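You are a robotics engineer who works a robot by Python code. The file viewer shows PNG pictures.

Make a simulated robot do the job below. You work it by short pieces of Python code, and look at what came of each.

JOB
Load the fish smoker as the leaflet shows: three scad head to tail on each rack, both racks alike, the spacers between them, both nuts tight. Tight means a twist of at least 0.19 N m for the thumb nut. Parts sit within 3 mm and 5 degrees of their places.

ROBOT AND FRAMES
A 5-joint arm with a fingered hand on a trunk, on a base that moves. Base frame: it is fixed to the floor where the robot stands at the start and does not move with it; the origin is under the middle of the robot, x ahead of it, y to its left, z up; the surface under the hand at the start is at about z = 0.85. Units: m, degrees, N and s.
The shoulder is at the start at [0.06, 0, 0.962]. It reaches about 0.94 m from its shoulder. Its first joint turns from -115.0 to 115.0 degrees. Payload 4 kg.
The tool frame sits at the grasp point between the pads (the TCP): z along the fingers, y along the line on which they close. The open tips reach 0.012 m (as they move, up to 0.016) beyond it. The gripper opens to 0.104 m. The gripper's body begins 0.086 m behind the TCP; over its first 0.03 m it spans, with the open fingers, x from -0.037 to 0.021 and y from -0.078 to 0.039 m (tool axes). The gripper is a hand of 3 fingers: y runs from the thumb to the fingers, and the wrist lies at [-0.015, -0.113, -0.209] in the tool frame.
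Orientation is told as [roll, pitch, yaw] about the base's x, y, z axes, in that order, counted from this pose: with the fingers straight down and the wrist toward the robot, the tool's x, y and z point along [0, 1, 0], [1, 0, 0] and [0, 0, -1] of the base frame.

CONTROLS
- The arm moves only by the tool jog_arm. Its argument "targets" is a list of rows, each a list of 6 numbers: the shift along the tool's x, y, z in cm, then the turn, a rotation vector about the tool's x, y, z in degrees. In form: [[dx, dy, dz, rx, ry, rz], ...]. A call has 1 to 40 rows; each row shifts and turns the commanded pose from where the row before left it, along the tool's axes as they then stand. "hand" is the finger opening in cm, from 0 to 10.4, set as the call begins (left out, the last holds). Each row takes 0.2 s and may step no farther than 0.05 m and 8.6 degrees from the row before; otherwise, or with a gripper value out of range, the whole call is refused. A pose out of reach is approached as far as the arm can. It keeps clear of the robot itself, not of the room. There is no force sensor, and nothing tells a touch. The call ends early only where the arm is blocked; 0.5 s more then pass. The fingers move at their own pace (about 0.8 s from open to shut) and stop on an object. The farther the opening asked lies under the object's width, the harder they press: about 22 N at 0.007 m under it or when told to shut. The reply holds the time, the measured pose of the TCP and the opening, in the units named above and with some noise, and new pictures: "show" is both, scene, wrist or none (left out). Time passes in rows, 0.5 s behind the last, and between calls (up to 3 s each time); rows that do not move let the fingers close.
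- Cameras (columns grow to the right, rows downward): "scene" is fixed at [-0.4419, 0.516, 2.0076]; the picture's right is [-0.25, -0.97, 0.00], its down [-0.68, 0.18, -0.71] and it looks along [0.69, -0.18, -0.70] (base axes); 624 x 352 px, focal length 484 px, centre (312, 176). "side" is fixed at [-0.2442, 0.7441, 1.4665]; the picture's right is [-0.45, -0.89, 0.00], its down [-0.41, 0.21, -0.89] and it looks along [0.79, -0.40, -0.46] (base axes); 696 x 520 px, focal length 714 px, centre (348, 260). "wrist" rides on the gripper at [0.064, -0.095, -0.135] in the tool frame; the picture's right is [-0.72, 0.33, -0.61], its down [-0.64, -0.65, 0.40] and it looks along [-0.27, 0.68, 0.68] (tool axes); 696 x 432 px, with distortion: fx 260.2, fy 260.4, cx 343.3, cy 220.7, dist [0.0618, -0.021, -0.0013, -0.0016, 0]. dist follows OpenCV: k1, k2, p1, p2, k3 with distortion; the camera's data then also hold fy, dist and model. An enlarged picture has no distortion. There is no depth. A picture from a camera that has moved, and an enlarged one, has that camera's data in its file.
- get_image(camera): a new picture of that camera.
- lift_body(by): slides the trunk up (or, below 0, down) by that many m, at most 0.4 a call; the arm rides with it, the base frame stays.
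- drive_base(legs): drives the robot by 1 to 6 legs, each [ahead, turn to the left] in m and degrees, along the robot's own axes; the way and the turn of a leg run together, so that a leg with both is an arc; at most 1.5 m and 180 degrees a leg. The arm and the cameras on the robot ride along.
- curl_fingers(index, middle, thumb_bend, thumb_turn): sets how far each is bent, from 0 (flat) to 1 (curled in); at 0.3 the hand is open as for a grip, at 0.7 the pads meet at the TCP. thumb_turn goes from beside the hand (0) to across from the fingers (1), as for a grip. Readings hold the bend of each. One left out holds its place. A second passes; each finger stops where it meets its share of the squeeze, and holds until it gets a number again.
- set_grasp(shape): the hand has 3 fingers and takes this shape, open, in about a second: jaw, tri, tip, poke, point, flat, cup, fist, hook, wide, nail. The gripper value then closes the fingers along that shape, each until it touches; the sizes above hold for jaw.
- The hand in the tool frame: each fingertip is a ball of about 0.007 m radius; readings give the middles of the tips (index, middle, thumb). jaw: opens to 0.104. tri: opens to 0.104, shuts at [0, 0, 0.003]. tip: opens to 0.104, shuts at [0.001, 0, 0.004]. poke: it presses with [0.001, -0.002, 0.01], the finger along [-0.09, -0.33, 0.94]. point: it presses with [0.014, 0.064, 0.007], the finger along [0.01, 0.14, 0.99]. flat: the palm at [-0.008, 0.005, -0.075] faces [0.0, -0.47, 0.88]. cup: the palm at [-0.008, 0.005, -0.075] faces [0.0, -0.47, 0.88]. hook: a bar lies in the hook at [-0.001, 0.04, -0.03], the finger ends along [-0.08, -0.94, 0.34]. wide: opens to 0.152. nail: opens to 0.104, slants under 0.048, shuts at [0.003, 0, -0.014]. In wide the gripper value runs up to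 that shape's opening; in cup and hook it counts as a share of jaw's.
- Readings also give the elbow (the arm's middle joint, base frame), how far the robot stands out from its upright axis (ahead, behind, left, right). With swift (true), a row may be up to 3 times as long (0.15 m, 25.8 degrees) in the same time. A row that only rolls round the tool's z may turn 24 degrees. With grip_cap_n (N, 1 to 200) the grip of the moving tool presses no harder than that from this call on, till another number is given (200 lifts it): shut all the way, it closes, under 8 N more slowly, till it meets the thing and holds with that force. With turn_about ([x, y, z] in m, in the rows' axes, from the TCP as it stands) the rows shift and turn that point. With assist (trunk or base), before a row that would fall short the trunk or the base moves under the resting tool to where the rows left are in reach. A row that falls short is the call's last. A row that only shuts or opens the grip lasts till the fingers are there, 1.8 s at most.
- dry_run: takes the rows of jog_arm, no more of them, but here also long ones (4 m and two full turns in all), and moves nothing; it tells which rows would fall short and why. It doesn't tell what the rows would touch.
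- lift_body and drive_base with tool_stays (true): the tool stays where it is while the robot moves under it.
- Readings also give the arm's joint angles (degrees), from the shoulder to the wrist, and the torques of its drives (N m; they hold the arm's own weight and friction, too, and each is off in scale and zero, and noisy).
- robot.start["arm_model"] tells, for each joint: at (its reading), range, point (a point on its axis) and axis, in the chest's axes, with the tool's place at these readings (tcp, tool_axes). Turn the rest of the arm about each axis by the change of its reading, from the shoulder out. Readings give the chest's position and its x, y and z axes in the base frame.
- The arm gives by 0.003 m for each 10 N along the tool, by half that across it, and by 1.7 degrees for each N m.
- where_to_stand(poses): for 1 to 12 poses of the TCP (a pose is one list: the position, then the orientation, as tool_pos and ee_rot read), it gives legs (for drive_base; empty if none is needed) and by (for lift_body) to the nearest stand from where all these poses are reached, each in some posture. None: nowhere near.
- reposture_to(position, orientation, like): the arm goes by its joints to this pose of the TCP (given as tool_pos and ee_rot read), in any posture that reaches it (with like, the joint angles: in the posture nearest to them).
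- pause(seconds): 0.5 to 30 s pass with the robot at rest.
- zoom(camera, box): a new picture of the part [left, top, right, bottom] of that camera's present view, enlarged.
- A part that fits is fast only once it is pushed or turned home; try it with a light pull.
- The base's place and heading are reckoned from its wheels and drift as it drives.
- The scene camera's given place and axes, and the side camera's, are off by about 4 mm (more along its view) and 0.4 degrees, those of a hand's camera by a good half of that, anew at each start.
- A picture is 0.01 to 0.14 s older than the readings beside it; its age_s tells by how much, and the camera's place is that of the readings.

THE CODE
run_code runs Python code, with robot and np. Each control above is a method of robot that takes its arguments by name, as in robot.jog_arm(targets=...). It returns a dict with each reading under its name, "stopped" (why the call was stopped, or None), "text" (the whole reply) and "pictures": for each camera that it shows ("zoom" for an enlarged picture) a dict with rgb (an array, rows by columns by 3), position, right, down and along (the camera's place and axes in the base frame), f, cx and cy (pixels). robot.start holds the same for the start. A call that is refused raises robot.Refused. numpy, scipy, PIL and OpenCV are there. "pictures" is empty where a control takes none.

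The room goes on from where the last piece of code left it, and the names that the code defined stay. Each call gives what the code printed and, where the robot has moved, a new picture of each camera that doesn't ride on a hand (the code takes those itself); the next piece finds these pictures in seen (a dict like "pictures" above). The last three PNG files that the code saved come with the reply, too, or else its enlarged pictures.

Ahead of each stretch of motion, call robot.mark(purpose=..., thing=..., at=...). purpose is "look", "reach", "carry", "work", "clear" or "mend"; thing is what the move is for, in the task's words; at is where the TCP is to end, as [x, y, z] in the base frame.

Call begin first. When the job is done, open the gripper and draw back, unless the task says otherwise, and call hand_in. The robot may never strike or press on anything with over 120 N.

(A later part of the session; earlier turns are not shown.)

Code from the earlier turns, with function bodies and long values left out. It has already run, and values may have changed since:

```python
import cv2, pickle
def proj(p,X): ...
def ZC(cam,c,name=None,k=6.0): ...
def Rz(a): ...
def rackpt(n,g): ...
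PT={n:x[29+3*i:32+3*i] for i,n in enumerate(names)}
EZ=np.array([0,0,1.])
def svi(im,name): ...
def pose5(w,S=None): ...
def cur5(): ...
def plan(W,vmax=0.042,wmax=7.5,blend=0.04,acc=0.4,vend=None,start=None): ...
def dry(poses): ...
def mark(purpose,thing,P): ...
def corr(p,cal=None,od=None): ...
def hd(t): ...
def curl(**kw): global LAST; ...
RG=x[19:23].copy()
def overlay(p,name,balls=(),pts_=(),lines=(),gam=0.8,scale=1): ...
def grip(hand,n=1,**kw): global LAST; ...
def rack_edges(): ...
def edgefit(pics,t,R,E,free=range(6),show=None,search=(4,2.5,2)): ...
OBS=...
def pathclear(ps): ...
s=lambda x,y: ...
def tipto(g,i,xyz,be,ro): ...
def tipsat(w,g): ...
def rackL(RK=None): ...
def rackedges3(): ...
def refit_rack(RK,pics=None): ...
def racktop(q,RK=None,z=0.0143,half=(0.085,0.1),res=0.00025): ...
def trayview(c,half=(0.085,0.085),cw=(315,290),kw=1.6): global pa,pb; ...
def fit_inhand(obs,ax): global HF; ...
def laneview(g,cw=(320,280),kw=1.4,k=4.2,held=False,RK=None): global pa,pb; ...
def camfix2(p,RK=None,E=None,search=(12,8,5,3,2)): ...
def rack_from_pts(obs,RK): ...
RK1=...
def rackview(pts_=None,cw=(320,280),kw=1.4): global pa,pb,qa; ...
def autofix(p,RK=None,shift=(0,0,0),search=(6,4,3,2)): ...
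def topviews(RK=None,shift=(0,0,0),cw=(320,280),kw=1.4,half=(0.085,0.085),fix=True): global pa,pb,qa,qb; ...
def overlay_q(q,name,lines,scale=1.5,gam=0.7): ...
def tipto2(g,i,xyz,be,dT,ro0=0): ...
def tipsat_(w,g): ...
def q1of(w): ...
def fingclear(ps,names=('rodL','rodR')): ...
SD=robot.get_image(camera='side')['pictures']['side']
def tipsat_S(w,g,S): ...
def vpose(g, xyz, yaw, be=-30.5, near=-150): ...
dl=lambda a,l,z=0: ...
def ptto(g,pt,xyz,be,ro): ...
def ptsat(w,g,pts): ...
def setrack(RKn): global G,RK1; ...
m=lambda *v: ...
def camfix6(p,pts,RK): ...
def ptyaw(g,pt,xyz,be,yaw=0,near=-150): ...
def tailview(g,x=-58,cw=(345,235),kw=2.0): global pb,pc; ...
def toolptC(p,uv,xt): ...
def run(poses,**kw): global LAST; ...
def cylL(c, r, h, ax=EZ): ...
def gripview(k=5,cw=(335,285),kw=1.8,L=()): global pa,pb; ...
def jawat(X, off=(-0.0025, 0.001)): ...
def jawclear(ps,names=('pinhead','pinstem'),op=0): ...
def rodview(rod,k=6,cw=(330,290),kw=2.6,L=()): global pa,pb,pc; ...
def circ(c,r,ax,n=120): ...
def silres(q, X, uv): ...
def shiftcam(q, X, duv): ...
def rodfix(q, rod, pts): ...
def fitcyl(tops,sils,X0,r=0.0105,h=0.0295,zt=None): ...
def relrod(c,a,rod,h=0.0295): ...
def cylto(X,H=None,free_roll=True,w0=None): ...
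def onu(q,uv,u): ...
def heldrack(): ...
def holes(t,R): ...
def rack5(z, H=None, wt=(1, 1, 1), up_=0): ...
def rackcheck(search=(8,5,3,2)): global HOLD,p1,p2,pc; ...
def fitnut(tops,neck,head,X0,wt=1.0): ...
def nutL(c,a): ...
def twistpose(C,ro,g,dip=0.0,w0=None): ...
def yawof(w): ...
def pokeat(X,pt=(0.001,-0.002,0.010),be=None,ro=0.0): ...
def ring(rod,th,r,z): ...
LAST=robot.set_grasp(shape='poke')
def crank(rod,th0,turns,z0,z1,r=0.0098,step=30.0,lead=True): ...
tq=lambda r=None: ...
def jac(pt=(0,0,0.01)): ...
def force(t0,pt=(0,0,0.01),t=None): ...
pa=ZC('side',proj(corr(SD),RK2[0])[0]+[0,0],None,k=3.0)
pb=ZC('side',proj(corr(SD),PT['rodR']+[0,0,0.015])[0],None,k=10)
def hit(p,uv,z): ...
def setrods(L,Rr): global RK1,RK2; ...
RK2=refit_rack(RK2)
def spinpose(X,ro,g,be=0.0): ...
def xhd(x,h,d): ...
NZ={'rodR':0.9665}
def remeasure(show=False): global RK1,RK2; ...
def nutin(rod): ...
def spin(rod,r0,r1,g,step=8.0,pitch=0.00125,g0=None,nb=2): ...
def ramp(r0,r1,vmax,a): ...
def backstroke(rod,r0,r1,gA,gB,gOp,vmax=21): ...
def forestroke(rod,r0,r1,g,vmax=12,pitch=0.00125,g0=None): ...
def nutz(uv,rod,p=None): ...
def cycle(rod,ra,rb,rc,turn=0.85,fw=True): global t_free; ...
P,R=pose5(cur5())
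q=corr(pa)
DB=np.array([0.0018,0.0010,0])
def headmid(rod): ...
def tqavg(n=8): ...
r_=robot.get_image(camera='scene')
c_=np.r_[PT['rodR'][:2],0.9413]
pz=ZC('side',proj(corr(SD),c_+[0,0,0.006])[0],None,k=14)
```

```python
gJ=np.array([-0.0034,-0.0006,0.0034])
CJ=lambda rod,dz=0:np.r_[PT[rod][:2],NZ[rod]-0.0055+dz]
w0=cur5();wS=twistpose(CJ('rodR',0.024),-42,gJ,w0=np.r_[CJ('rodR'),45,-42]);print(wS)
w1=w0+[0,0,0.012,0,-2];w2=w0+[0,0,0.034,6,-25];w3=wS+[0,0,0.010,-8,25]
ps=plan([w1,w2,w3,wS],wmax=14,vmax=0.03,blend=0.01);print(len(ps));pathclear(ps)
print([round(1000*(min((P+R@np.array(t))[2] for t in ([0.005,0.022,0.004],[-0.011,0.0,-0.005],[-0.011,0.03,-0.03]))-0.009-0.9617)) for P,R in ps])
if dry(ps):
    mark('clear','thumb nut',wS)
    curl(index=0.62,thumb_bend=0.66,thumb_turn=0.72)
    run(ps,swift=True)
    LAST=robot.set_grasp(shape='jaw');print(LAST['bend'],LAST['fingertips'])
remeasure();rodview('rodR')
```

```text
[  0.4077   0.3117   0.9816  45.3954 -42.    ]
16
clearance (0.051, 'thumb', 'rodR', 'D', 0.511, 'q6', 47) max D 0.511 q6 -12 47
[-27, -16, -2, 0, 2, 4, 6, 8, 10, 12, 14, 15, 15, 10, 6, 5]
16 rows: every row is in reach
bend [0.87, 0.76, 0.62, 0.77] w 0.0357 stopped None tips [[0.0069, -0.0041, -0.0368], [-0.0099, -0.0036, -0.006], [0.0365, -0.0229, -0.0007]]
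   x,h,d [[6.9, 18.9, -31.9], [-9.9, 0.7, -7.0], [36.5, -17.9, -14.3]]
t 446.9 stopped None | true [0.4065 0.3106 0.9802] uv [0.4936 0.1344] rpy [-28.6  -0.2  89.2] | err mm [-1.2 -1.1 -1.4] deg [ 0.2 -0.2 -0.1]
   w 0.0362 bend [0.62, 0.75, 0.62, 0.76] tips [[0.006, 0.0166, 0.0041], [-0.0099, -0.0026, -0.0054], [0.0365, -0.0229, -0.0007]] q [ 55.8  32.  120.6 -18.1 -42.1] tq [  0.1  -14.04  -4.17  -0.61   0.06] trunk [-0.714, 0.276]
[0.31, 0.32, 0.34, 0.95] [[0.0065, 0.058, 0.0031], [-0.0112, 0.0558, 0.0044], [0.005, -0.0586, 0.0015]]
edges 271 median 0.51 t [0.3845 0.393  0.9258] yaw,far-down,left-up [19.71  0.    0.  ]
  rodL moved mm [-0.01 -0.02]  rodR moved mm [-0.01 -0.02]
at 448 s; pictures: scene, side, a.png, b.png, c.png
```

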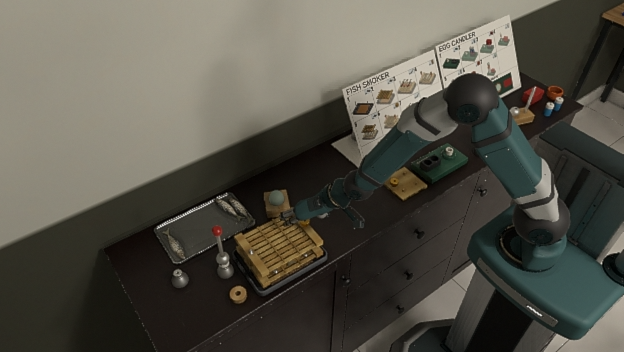

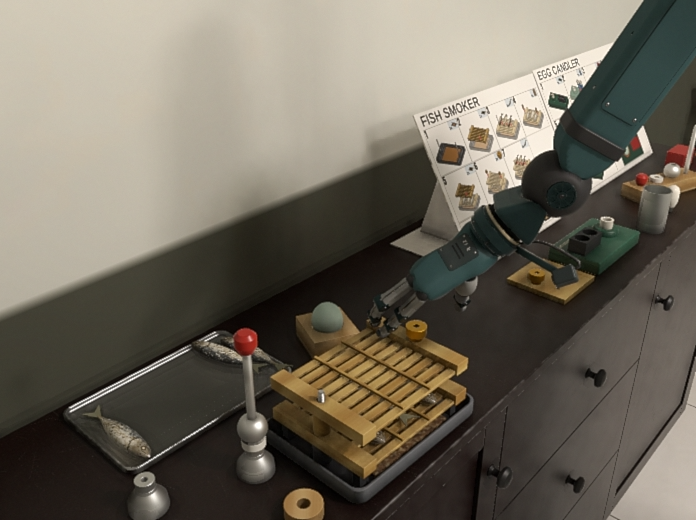

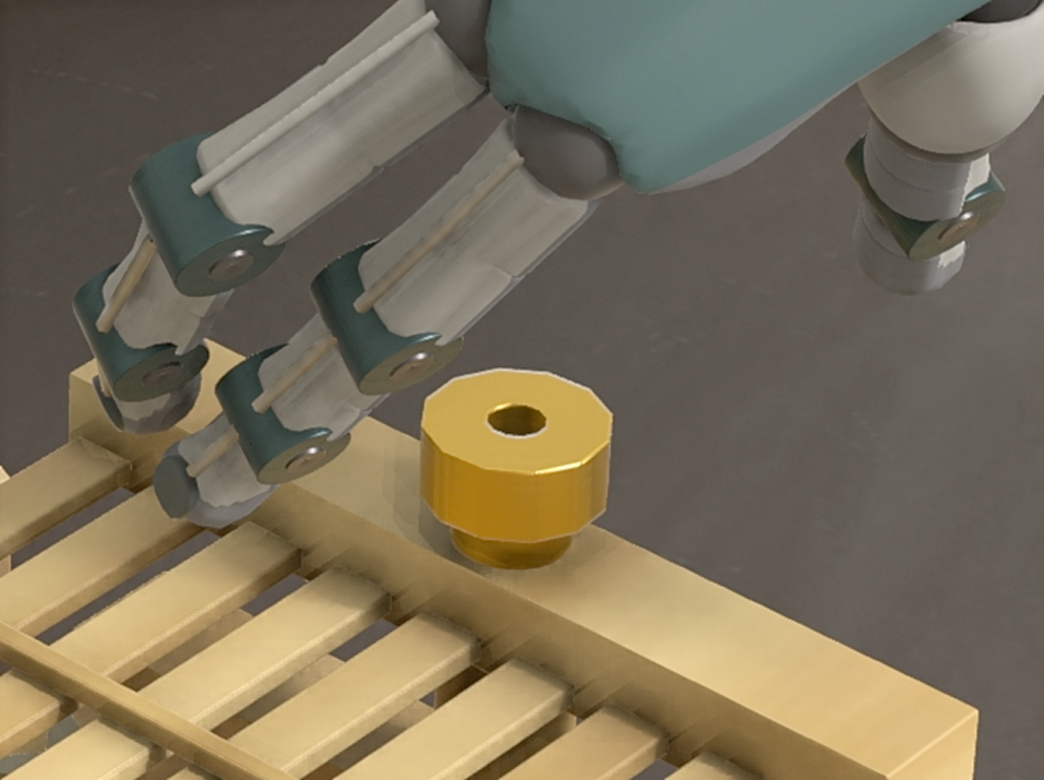

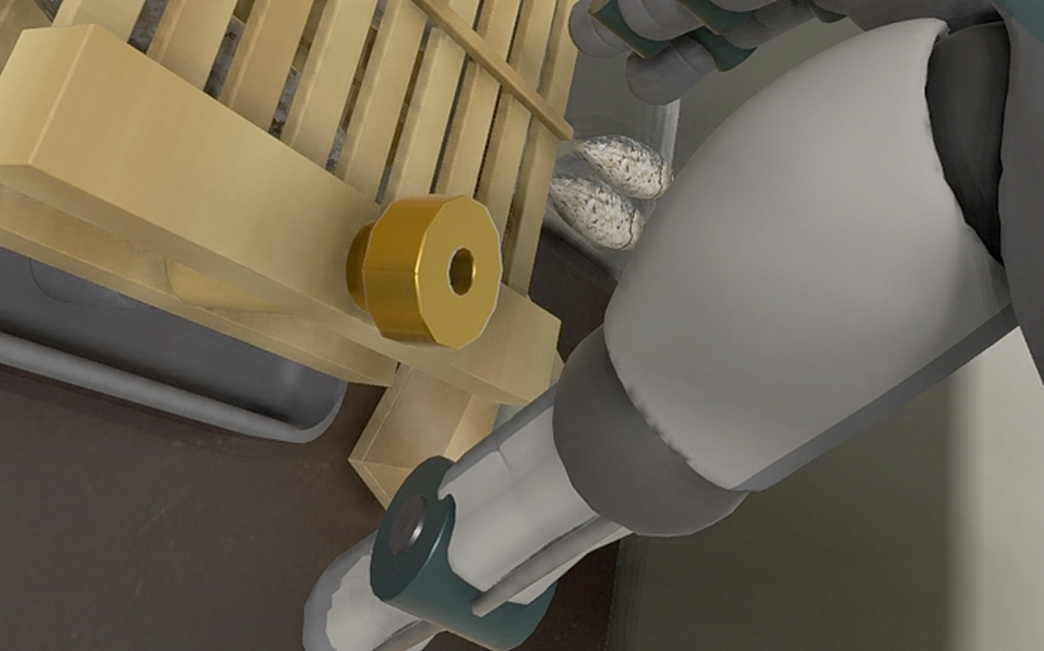

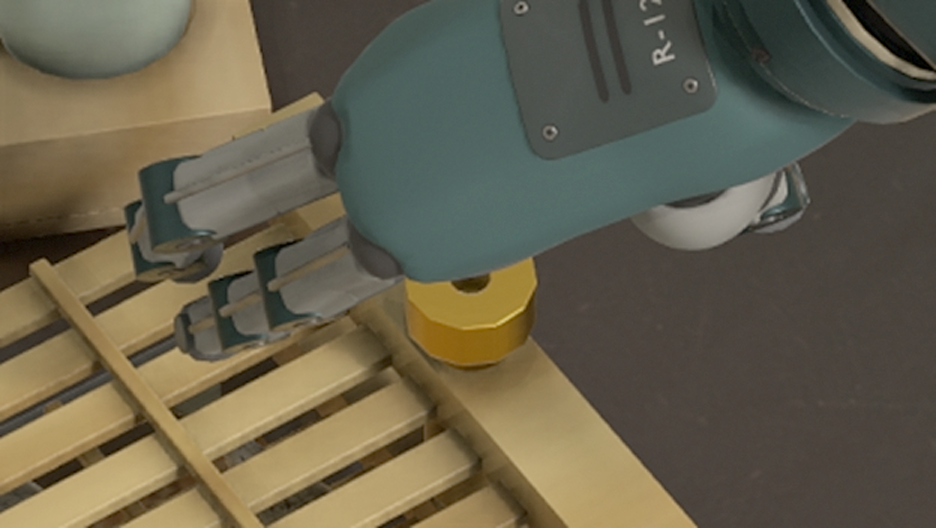

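```python
pw=ZC('wrist',(300,276),None,k=7);overlay(pw,'a.png',scale=1.5,gam=0.55)
qw=corr(pw);c_=np.r_[PT['rodR'][:2],0.9413]
print(hit(pb,s(461.5,271),0.9617),PT['rodR'])
overlay(pw,'b.png',scale=1.5,gam=0.55,lines=nutL(c_+[0,0,0.02],EZ)+rackL(RK2))
```

```text
[0.4102 0.3079 0.9617] [0.4123 0.3111 0.9549]
at 448 s; pictures: a.png, b.png
```

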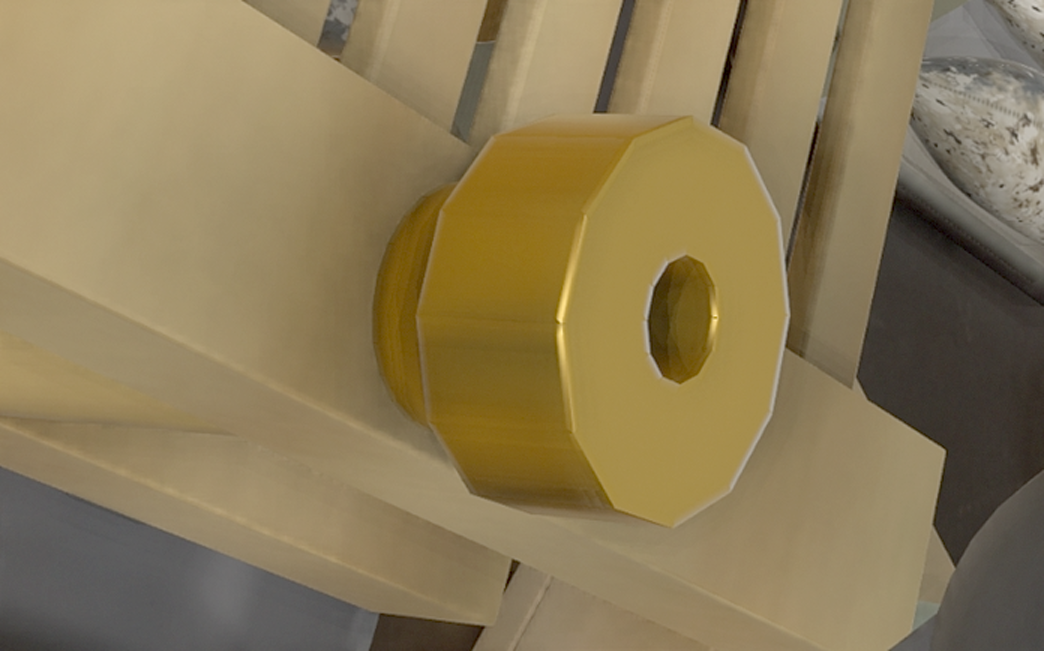

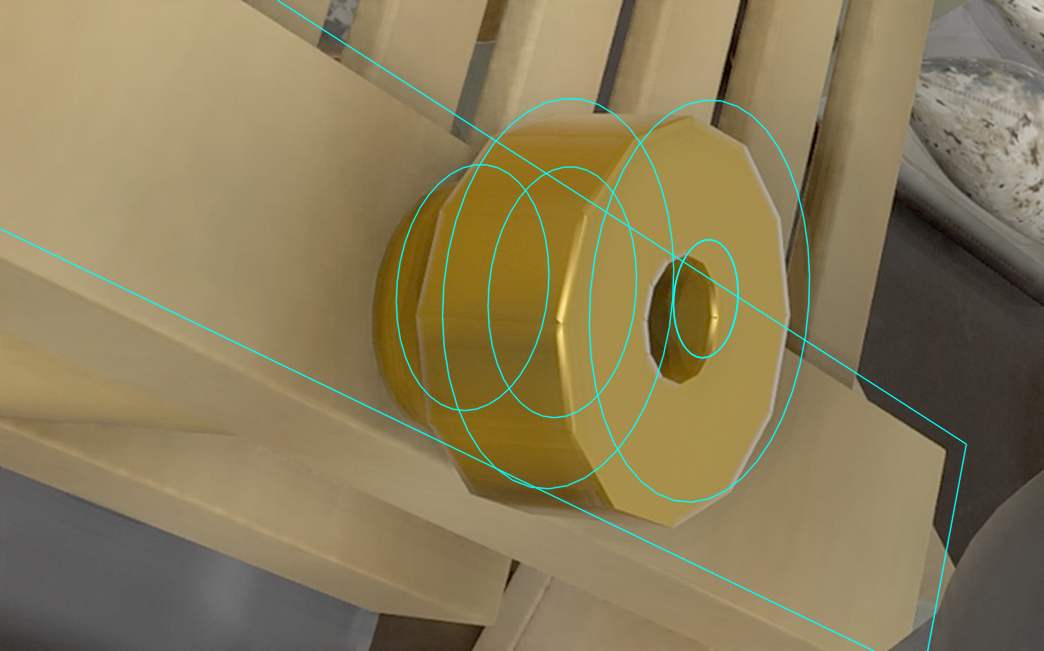

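```python
def twist_est(ro):
    t0=np.array([np.interp(ro,[-42,0,42],c) for c in zip([0.1,-14.04,-4.17,-0.61,0.06],[0.15,-14.7,-4.7,-0.5,0.11],[0.15,-14.0,-4.2,-0.5,0.10])])+TB
    J=jac((-0.0034,-0.0006,0.0034));dt=tq()-t0;Wt=1/np.array([0.25,0.5,0.3,0.06])
    F=np.linalg.lstsq(-J[:4,:3]*Wt[:,None],dt[:4]*Wt,rcond=None)[0];res=dt[4]+J[4,:3]@F
    T=res/(-J[4,5]);print('  roll %.0f F'%ro,F.round(1),'roll resid %.3f -> twist %.3f'%(res,T));return T,F
TB=np.zeros(5)
def nutpic(rod,k=12):
    p=ZC('side',proj(corr(SD),np.r_[PT[rod][:2],0.956])[0],None,k=k);return (255*(p['rgb']/255.)**0.6).astype(np.uint8)
def jawstroke(rod,r0,r1,n,dz=0.0):
    w=cur5();o=[]
    for ro in np.linspace(r0,r1,n+1)[1:]:
        w=twistpose(CJ(rod,dz),ro,gJ,w0=w);o.append(pose5(w))
    return o
wG=twistpose(CJ('rodR',0.0003),-42,gJ)
ps=[pose5(cur5())]*2+plan([wG],vmax=0.007)
mark('reach','thumb nut',wG)
run(ps,hand=4.0);print(tq())
grip(0,grip_cap_n=16);twist_est(-42)
ims=[nutpic('rodR')]
mark('work','thumb nut',twistpose(CJ('rodR'),42,gJ))
run(jawstroke('rodR',-42,-21,3));T,F=twist_est(-21);ims.append(nutpic('rodR'))
if T<0.28:
    run(jawstroke('rodR',-21,0,3));T,F=twist_est(0);ims.append(nutpic('rodR'))
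svi(np.hstack(ims),'a.png')
```

```text
t 451.4 stopped None | true [0.4061 0.3093 0.956 ] uv [0.4928 0.1333] rpy [-28.4  -0.1  89.1] | err mm [-1.6 -2.4 -1.9] deg [ 0.1  0.  -0.2]
   w 0.0384 bend [0.55, 0.55, 0.56, 1.0] tips [[0.0055, 0.0277, 0.0045], [-0.0114, 0.0272, 0.0044], [0.0013, -0.0283, 0.003]] q [ 55.8  35.6 120.1 -21.1 -41.9] tq [ -0.05 -14.62  -4.01  -0.7    0.09] trunk [-0.714, 0.276]
[ -0.05 -14.62  -4.01  -0.7    0.09]
t 452.7 stopped None | true [0.4057 0.3097 0.9561] uv [0.4925 0.1338] rpy [-28.4  -0.1  89.1] | err mm [-2.  -2.1 -1.8] deg [ 0.1  0.  -0.2]
   w 0.0217 bend [0.64, 0.61, 0.62, 1.0] tips [[0.0058, 0.0166, 0.0039], [-0.0108, 0.0193, 0.0044], [0.0019, -0.0171, 0.0032]] q [ 55.8  35.6 120.1 -21.1 -41.9] tq [  0.72 -14.6   -3.77  -0.69   0.02] trunk [-0.714, 0.276]
  roll -42 F [-0.3  1.6 -1.8] roll resid 0.007 -> twist 0.010
t 453.8 stopped None | true [0.4059 0.3133 0.9573] uv [0.4941 0.1371] rpy [-13.2   0.   72.5] | err mm [-2.7  0.4 -1.4] deg [-0.1 -0.2  0.4]
   w 0.0192 bend [0.67, 0.61, 0.63, 1.0] tips [[0.0056, 0.0134, 0.0034], [-0.0108, 0.0193, 0.0044], [0.0011, -0.0149, 0.0028]] q [ 57.   35.5 115.1  -9.7 -21.3] tq [  1.64 -15.38  -5.58  -0.9    0.14] trunk [-0.714, 0.276]
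  roll -21 F [-2.7  0.9 -1.6] roll resid 0.168 -> twist 0.216
t 454.8 stopped None | true [0.4065 0.3144 0.9587] uv [0.4951 0.1379] rpy [-0.3 -0.3 54.4] | err mm [-3.4  0.9 -0.9] deg [ 0.1 -0.4  0.4]
   w 0.0184 bend [0.68, 0.61, 0.64, 1.0] tips [[0.0061, 0.0111, 0.0029], [-0.0108, 0.0198, 0.0043], [0.0001, -0.0155, 0.0013]] q [ 58.5  35.7 114.   -7.   -0.3] tq [  3.74 -14.24  -3.99  -0.15   0.02] trunk [-0.714, 0.276]
  roll 0 F [-4.4  5.1  0.1] roll resid 0.172 -> twist 0.216
at 455 s; pictures: scene, side
```

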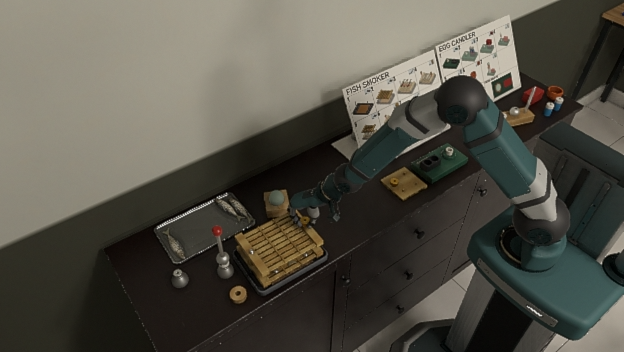

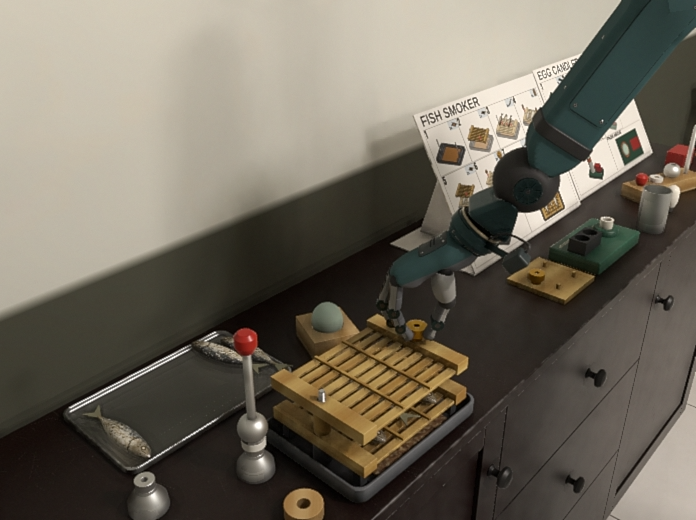

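```python
remeasure();rodview('rodR')
svi(np.hstack([cv2.resize(i[60:460,130:570],None,fx=0.8,fy=0.8,interpolation=cv2.INTER_AREA) for i in ims]),'c.png')
```

```text
edges 272 median 0.47 t [0.3852 0.3921 0.9258] yaw,far-down,left-up [19.75  0.    0.  ]
  rodL moved mm [ 0.62 -0.95]  rodR moved mm [ 0.74 -0.9 ]
at 455 s; pictures: a.png, b.png, c.png
```

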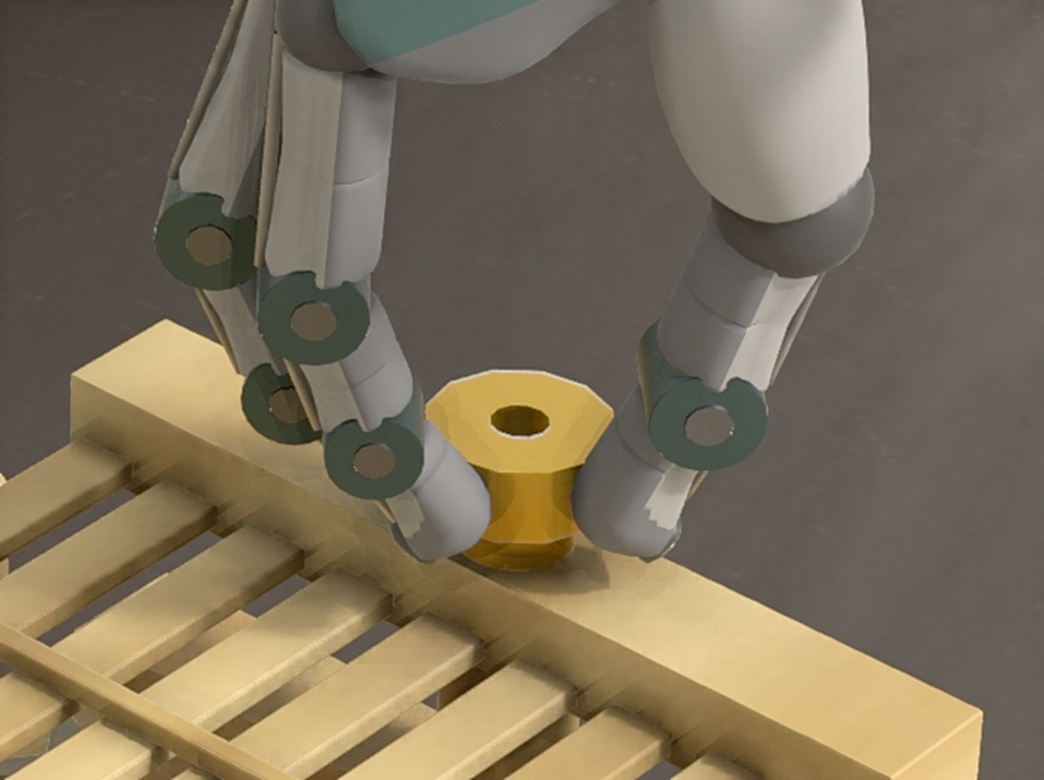

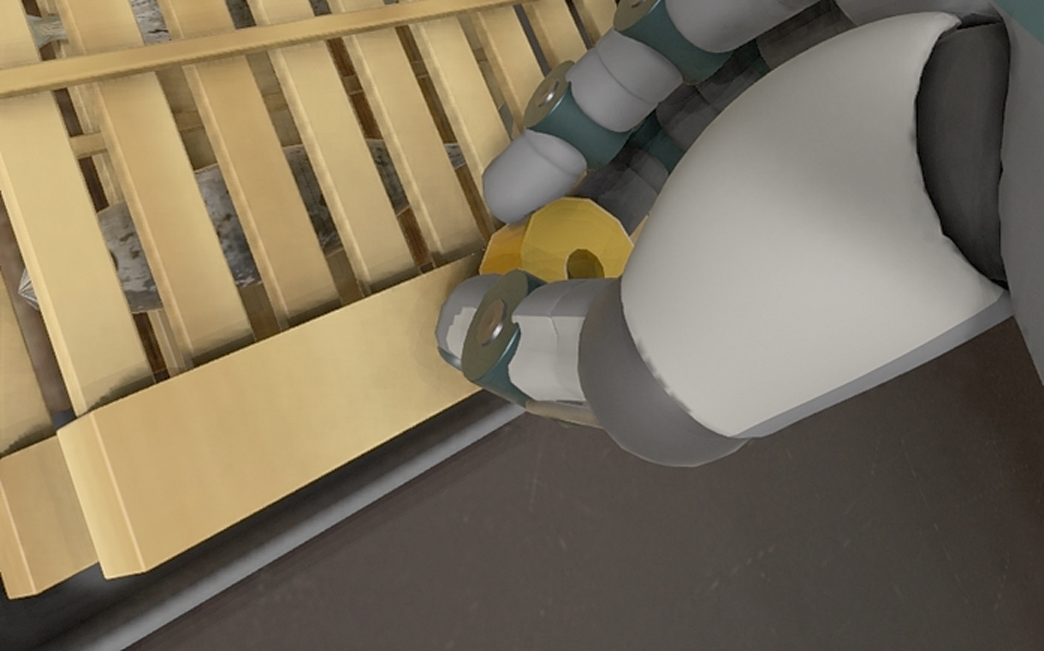

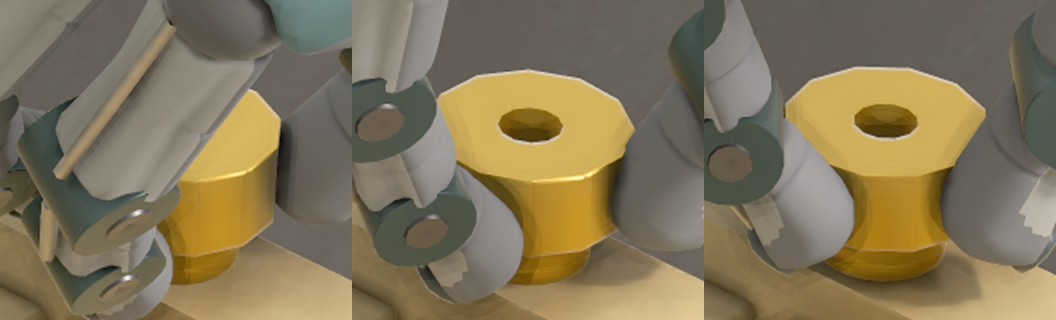

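```python
gJ=np.array([-0.001,-0.0004,0.0034])
def jawback(rod,r0,r1):
    w=cur5();o=[]
    for ro in [r0]+list(ramp(r0,r1,8,5)):
        w=twistpose(CJ(rod,0.0005),ro,gJ,w0=w);o.append(pose5(w))
    return o
def tighten(rod,r0,r1,cap=17,chunk=20,lim=0.36):
    global ims
    grip(0,grip_cap_n=cap);twist_est(r0);ims=[nutpic(rod)]
    mark('work','thumb nut',twistpose(CJ(rod),r1,gJ))
    rs=np.linspace(r0,r1,int(round((r1-r0)/chunk))+1)
    for a_,b_ in zip(rs,rs[1:]):
        run(jawstroke(rod,a_,b_,3));T,F=twist_est(b_);ims.append(nutpic(rod))
        if T>lim or np.hypot(*F[:2])>6: break
    im=[i[80:450,150:550] for i in ims];im+=[im[0]*0]*(-len(im)%2)
    svi(np.vstack([np.hstack(im[i:i+2]) for i in range(0,len(im),2)]),'c.png')
ps=jawback('rodR',0,-30)
mark('reach','thumb nut',ps[-1][0])
run([pose5(cur5())]+ps,hand=3.6);print(tq())
tighten('rodR',-30,30)
remeasure()
pa=ZC('side',proj(corr(SD),PT['rodR']+[0,0,0.012])[0],None,k=6);overlay(pa,'a.png',scale=1.5,gam=0.65)
pb=ZC('wrist',(330,290),None,k=2.6);overlay(pb,'b.png',scale=1.5,gam=0.65)
```

```text
t 457.3 stopped None | true [0.4096 0.3099 0.9577] uv [0.4962 0.1326] rpy [-19.2   0.1  79.4] | err mm [-1.5 -1.  -1.9] deg [-0.1 -0.   0.1]
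   w 0.0374 bend [0.56, 0.56, 0.56, 1.0] tips [[0.0059, 0.0264, 0.0033], [-0.0111, 0.0262, 0.0042], [-0.0009, -0.0255, 0.003]] q [ 56.9  35.3 116.7 -13.  -30.1] tq [  0.69 -15.54  -3.93  -0.47   0.11] trunk [-0.714, 0.276]
[  0.69 -15.54  -3.93  -0.47   0.11]
t 458.6 stopped None | true [0.4094 0.3099 0.9575] uv [0.496  0.1327] rpy [-19.2   0.1  79.4] | err mm [-1.7 -1.1 -2.1] deg [-0.1 -0.   0.1]
   w 0.0234 bend [0.63, 0.61, 0.62, 1.0] tips [[0.0056, 0.0166, 0.0032], [-0.0115, 0.0203, 0.0035], [0.0017, -0.0171, 0.0027]] q [ 56.9  35.3 116.7 -13.  -30.1] tq [  0.41 -14.95  -4.39  -0.79   0.07] trunk [-0.714, 0.276]
  roll -30 F [-0.5  0.2 -1.2] roll resid 0.024 -> twist 0.032
t 459.6 stopped None | true [0.4099 0.3106 0.9578] uv [0.4967 0.1332] rpy [-6.2 -0.1 62.6] | err mm [-2.2 -0.5 -1.7] deg [ 0.  -0.2  0.3]
   w 0.0214 bend [0.65, 0.61, 0.63, 1.0] tips [[0.0064, 0.0146, 0.0033], [-0.0114, 0.0191, 0.0036], [-0.0014, -0.016, 0.0018]] q [ 58.2  35.7 114.1  -7.4 -10.2] tq [  3.1  -15.99  -4.01  -0.26   0.07] trunk [-0.714, 0.276]
  roll -10 F [-2.4  6.  -4. ] roll resid 0.185 -> twist 0.233
edges 272 median 0.5 t [0.3853 0.3919 0.9258] yaw,far-down,left-up [19.77  0.    0.  ]
  rodL moved mm [ 0.11 -0.19]  rodR moved mm [ 0.15 -0.18]
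at 460 s; pictures: scene, side, c.png, a.png, b.png
```

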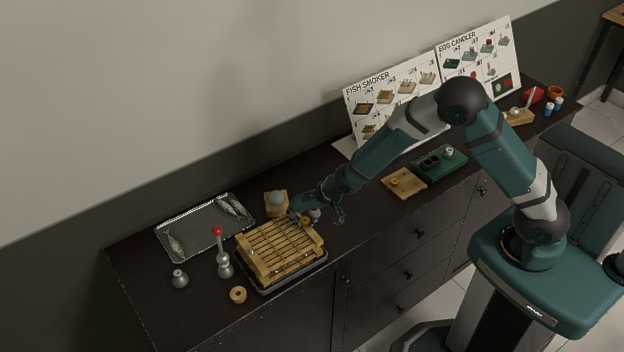

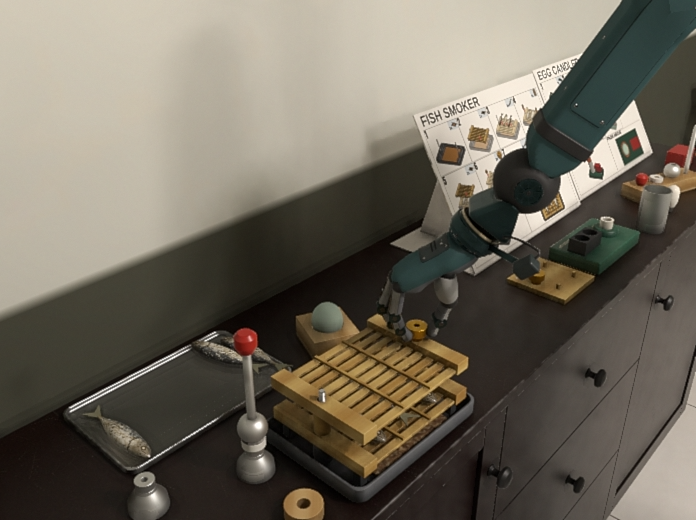

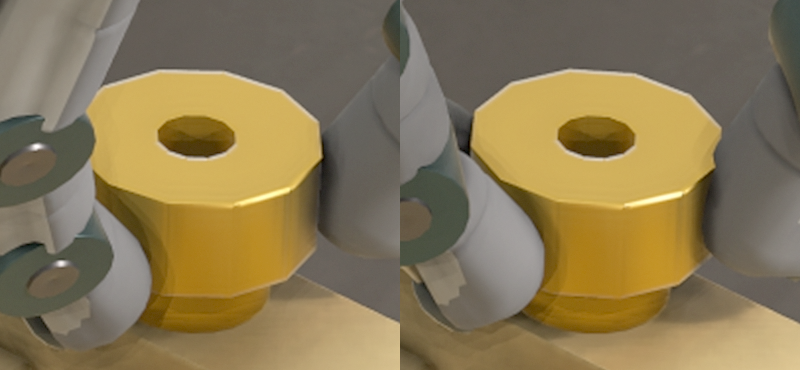

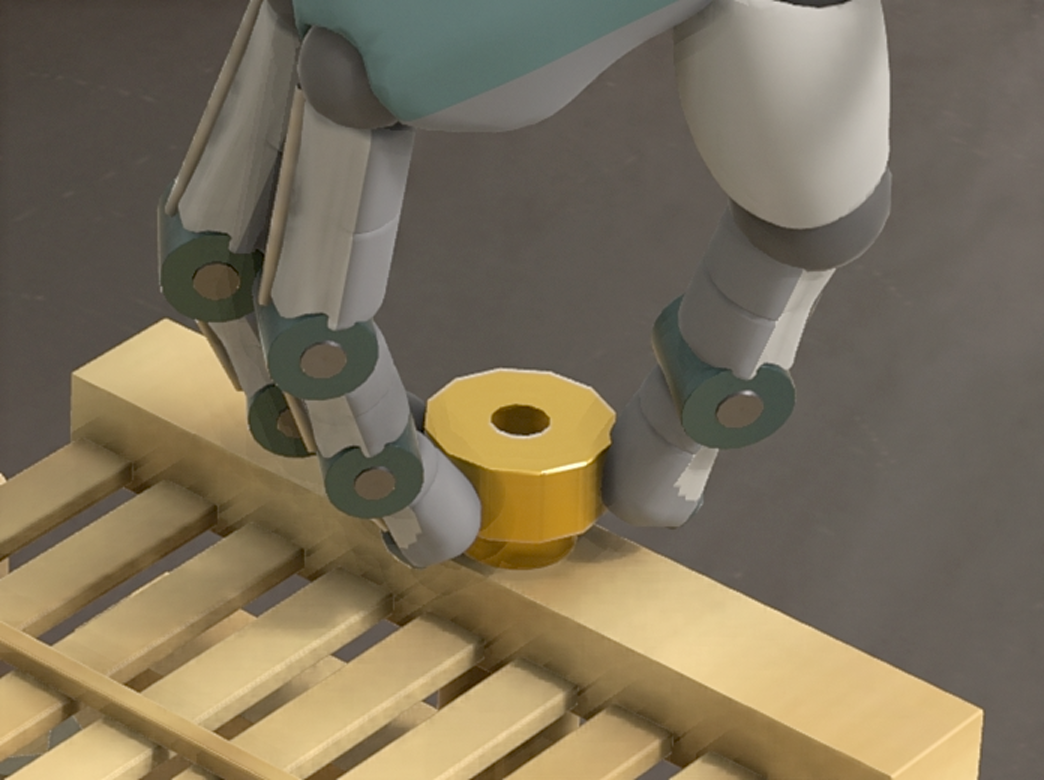

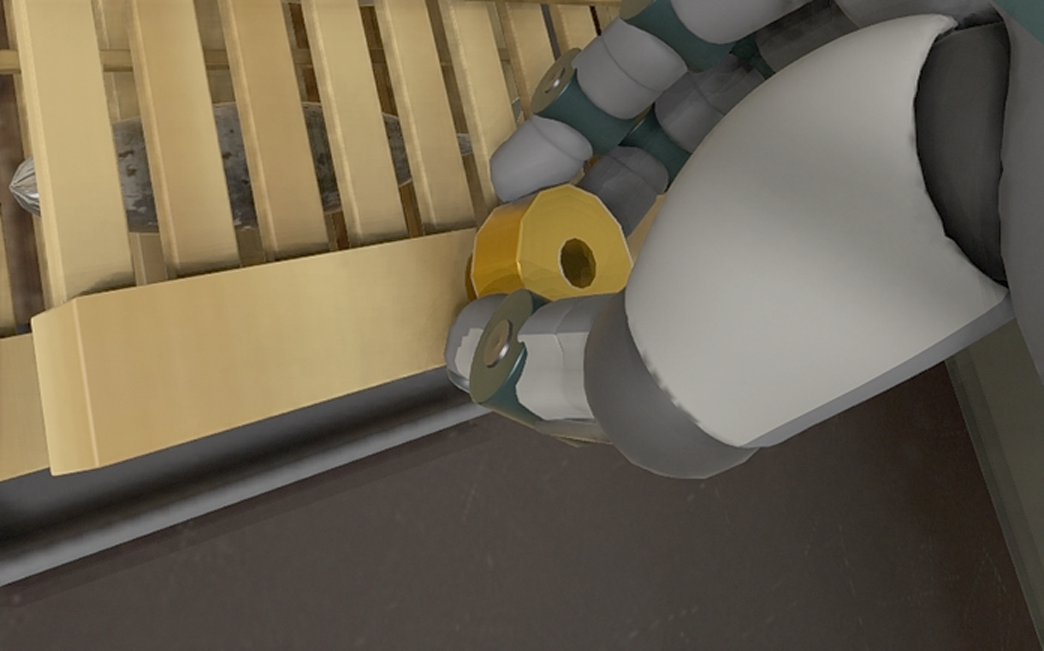

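```python
OFF=np.zeros(3)
def tighten2(rod,r0,r1,step=9,lim=0.42,F=None,ff=0.0,**kw):
    global ims,OFF
    ims=[nutpic(rod)];mark('work','thumb nut',twistpose(CJ(rod),r1,gJ))
    rs=np.linspace(r0,r1,int(round((r1-r0)/step))+1)
    for i,ro in enumerate(rs[1:]):
        if F is not None:
            OFF[:2]+=np.clip(0.00025*F[:2],-0.0014,0.0014);OFF[2]=np.clip(OFF[2]+0.00015*(F[2]-1),-0.0006,0.0012)
        if i<2: OFF+=ff*pose5(cur5())[1][:,0]*[1,1,0]
        w=twistpose(CJ(rod)+OFF,ro,gJ);wm=(w+cur5())/2
        LASTo=run([pose5(wm),pose5(w)],**kw);T,F=twist_est(ro);ims.append(nutpic(rod));print('   off',(OFF*1000).round(1))
        if T>lim: break
    im=[cv2.resize(i[80:450,150:550],None,fx=0.85,fy=0.85,interpolation=cv2.INTER_AREA) for i in ims];im+=[im[0]*0]*(-len(im)%3)
    svi(np.vstack([np.hstack(im[i:i+3]) for i in range(0,len(im),3)]),'c.png')
def two(rod):
    global pa,pb
    pa=ZC('side',proj(corr(SD),PT[rod]+[0,0,0.012])[0],None,k=6);overlay(pa,'a.png',scale=1.5,gam=0.65)
    pb=ZC('wrist',(330,290),None,k=2.6);overlay(pb,'b.png',scale=1.5,gam=0.65)
tighten2('rodR',-10,26,F=np.array([-2.4,6.0,-4.0]),hand=0,grip_cap_n=200)
remeasure();two('rodR')
```

```text
t 460.4 stopped None | true [0.4101 0.3111 0.9579] uv [0.4972 0.1335] rpy [-0.8 -0.1 55. ] | err mm [-1.8 -1.2 -1.1] deg [-0.  -0.2  0.4]
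   w 0.0203 bend [0.65, 0.61, 0.63, 1.0] tips [[0.0068, 0.0154, 0.0034], [-0.0108, 0.0197, 0.0027], [-0.0009, -0.0159, 0.0026]] q [ 58.7  35.7 114.   -6.9  -1.3] tq [  2.58 -14.39  -4.18  -0.22   0.11] trunk [-0.714, 0.276]
  roll -1 F [-2.8  3.7 -0.2] roll resid 0.180 -> twist 0.226
   off [-0.6  1.4 -0.6]
t 461.2 stopped None | true [0.4096 0.3124 0.9585] uv [0.4971 0.1349] rpy [ 4.6 -0.1 47.4] | err mm [-2.1 -0.7 -0.6] deg [-0.1 -0.2  0.4]
   w 0.0197 bend [0.65, 0.6, 0.63, 1.0] tips [[0.0069, 0.014, 0.0027], [-0.0106, 0.0204, 0.0046], [-0.0009, -0.0159, 0.0026]] q [ 59.2  35.8 114.4  -7.4   7.6] tq [  1.09 -14.76  -3.72  -0.12   0.17] trunk [-0.714, 0.276]
  roll 8 F [ 0.1  3.2 -1.5] roll resid 0.146 -> twist 0.183
   off [-1.3  2.3 -0.6]
t 462.0 stopped None | true [0.4086 0.3141 0.9593] uv [0.4968 0.1369] rpy [10.   0.  39.8] | err mm [-3.4  0.5  0.2] deg [-0.3 -0.3  0.4]
   w 0.0197 bend [0.66, 0.6, 0.63, 1.0] tips [[0.0069, 0.014, 0.0027], [-0.0106, 0.0204, 0.0046], [-0.0008, -0.0156, 0.0032]] q [ 59.7  35.8 115.4  -9.5  16.6] tq [  0.36 -15.7   -4.39  -0.65   0.32] trunk [-0.714, 0.276]
  roll 17 F [ 0.3  1.  -2.6] roll resid 0.210 -> twist 0.267
   off [-1.3  3.1 -0.6]
t 462.8 stopped None | true [0.4101 0.3135 0.9577] uv [0.498  0.1358] rpy [16.3 -0.4 32.2] | err mm [-2.2 -0.1 -1.4] deg [ 0.2 -0.4  0.3]
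   w 0.0168 bend [0.71, 0.62, 0.66, 0.98] tips [[0.0057, 0.0067, 0.0019], [-0.0102, 0.0188, 0.0038], [0.0074, -0.0054, 0.0001]] q [ 60.2  35.9 117.4 -13.7  25.8] tq [  3.32 -14.91  -2.27  -0.11   0.04] trunk [-0.714, 0.276]
  roll 26 F [-2.   7.2 -3.1] roll resid 0.146 -> twist 0.191
   off [-1.2  3.4 -0.6]
edges 52 median 0.18 t [0.3851 0.391  0.9258] yaw,far-down,left-up [19.49  0.    0.  ]
  rodL moved mm [ 0.22 -0.73]  rodR moved mm [-0.58 -1.01]
at 463 s; pictures: scene, side, c.png, a.png, b.png
```

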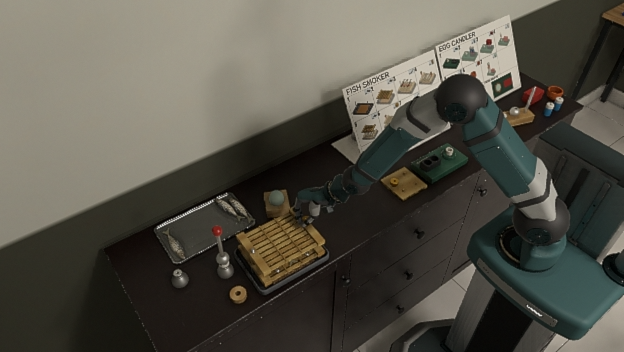

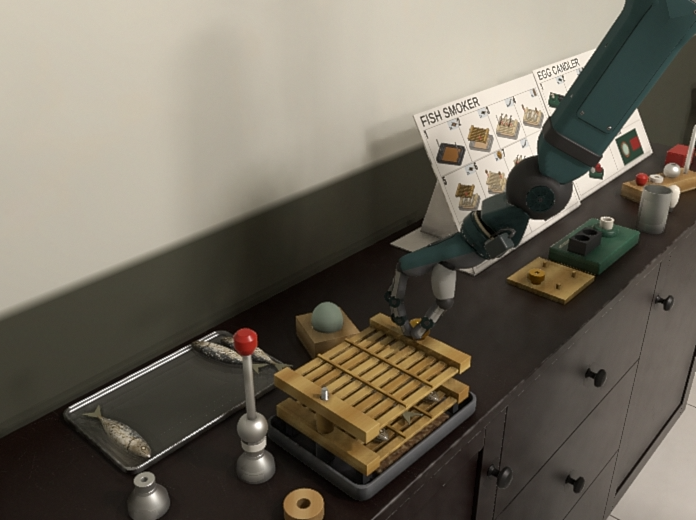

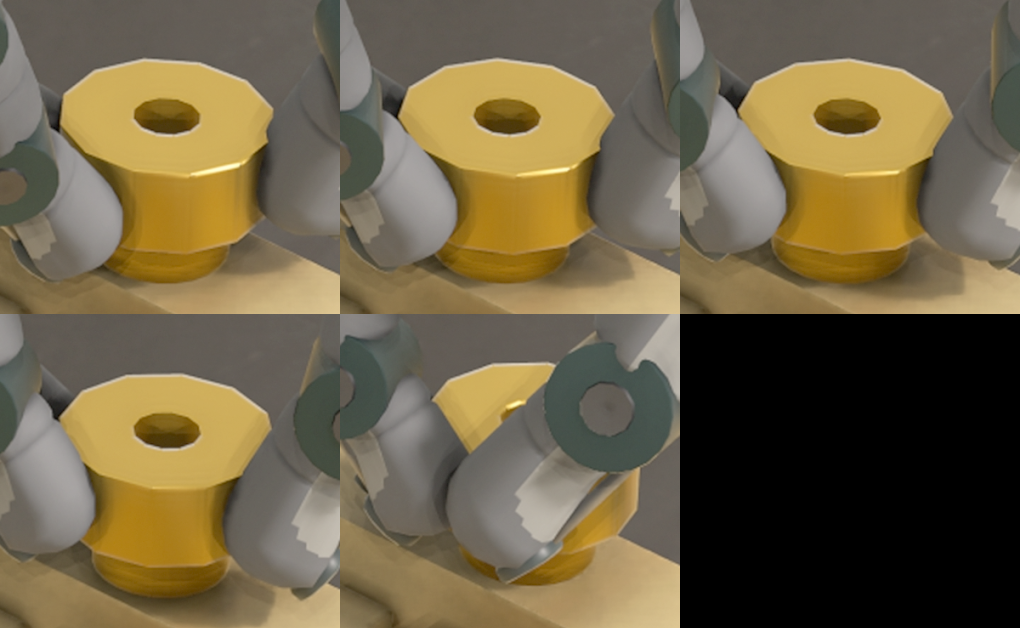

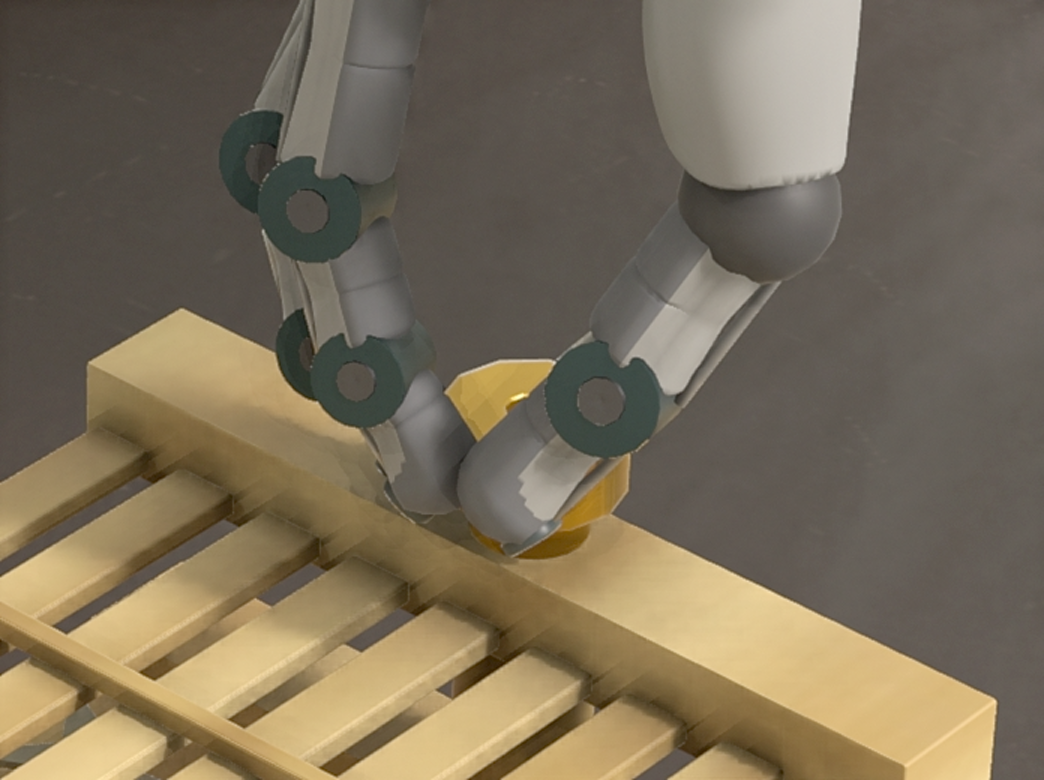

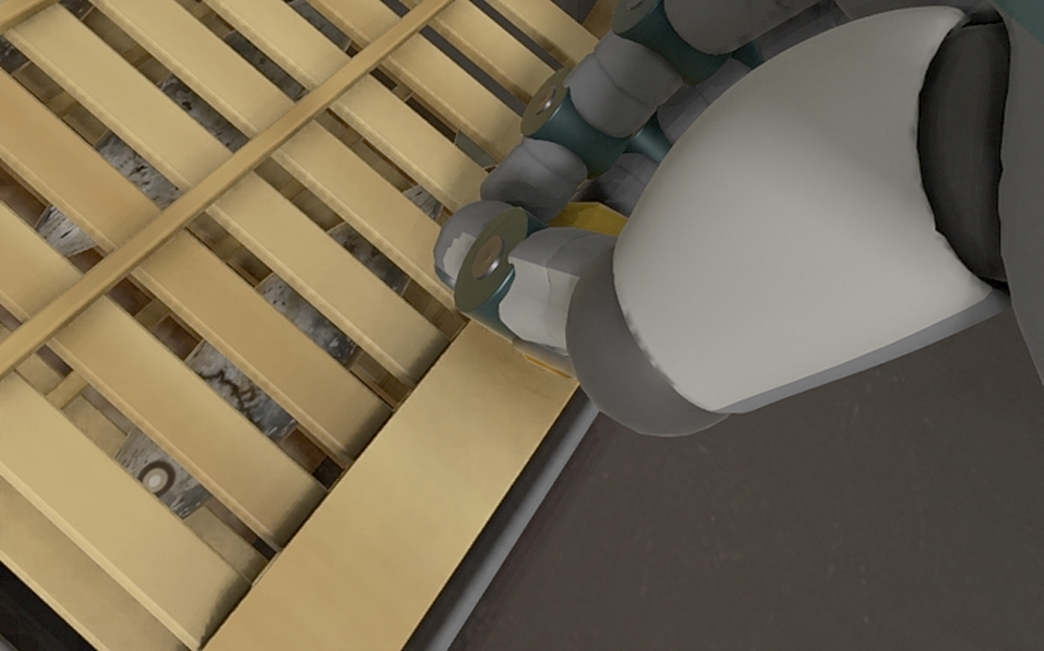

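```python
def remeasure(hint=None):
    global RK2,RK1
    cs=proj(corr(SD),RK2[0])[0];P_=[ZC('side',cs+[-45,8]),ZC('side',cs+[50,-5]),ZC('side',cs+[0,25])]
    t,R=RK2
    if hint is not None: t=t+np.r_[hint[:2],0];R=Rz(hint[2])@R
    RKn=edgefit(P_,t,R,rack_edges(),free=[0,1,5],search=(14,9,5,3,2))
    Q=RKn[1]@RK2[1].T;T=lambda X:RKn[0]+Q@(np.array(X)-RK2[0])
    for k in ('rodL','rodR'):
        n=T(PT[k]);print(' ',k,'moved mm',((n-PT[k])[:2]*1000).round(2),end='');PT[k]=n;OBS[k]=(T(OBS[k][0]),T(OBS[k][1]),OBS[k][2])
    print();RK1=(T(RK1[0]),Q@RK1[1]);RK2=RKn
    return P_
cn=np.array([hit(pa,s(182,309),0.9413),hit(pa,s(87,362),0.9413),hit(pa,s(995,699),0.9413)]);co=np.array([RK2[0]+RK2[1]@rackpt(n,RG) for n in ('Rfr','Rfl','Rnr')]);print(((cn-co)*1000).round(1))
remeasure(np.r_[(cn-co).mean(0)[:2],0])
w0=cur5();wS=twistpose(CJ('rodR',0.026),-10,gJ)
w1=w0+[0,0,0.010,0,0]
ps=[pose5(w0)]*2+plan([w1,wS],vmax=0.012,blend=0.008);print(len(ps))
mark('mend','thumb nut',wS)
if dry(ps):
    run(ps,hand=4.8)
    LAST=robot.set_grasp(shape='tip');print(LAST['bend'],LAST['fingertips'])
remeasure();rodview('rodR')
```

```text
[[ 0.6 -3.3  0. ]
 [ 1.1 -3.2  0. ]
 [ 1.5 -3.3  0. ]]
edges 274 median 0.5 t [0.3864 0.3875 0.9258] yaw,far-down,left-up [19.51  0.    0.  ]
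  rodL moved mm [ 1.26 -3.54]  rodR moved mm [ 1.31 -3.52]
10
10 rows: every row is in reach
t 466.0 stopped None | true [0.4112 0.3053 0.9845] uv [0.4959 0.1277] rpy [-6.3  0.2 62.1] | err mm [-1.7 -1.2 -1. ] deg [-0.3 -0.1  0.2]
   w 0.0485 bend [0.52, 0.51, 0.51, 1.0] tips [[0.0062, 0.0308, 0.0033], [-0.0108, 0.0312, 0.0033], [0.0003, -0.0322, 0.0032]] q [ 58.7  31.7 115.1  -4.1 -10.2] tq [  0.41 -15.04  -4.67  -0.49   0.12] trunk [-0.714, 0.276]
[0.31, 0.91, 0.3, 0.98] [[0.0, 0.0568, 0.0032], [-0.0084, -0.004, -0.0435], [-0.0003, -0.0598, 0.0017]]
edges 275 median 0.54 t [0.3864 0.3874 0.9258] yaw,far-down,left-up [19.49  0.    0.  ]
  rodL moved mm [ 0.05 -0.04]  rodR moved mm [-0.01 -0.06]
at 467 s; pictures: scene, side, a.png, b.png, c.png
```

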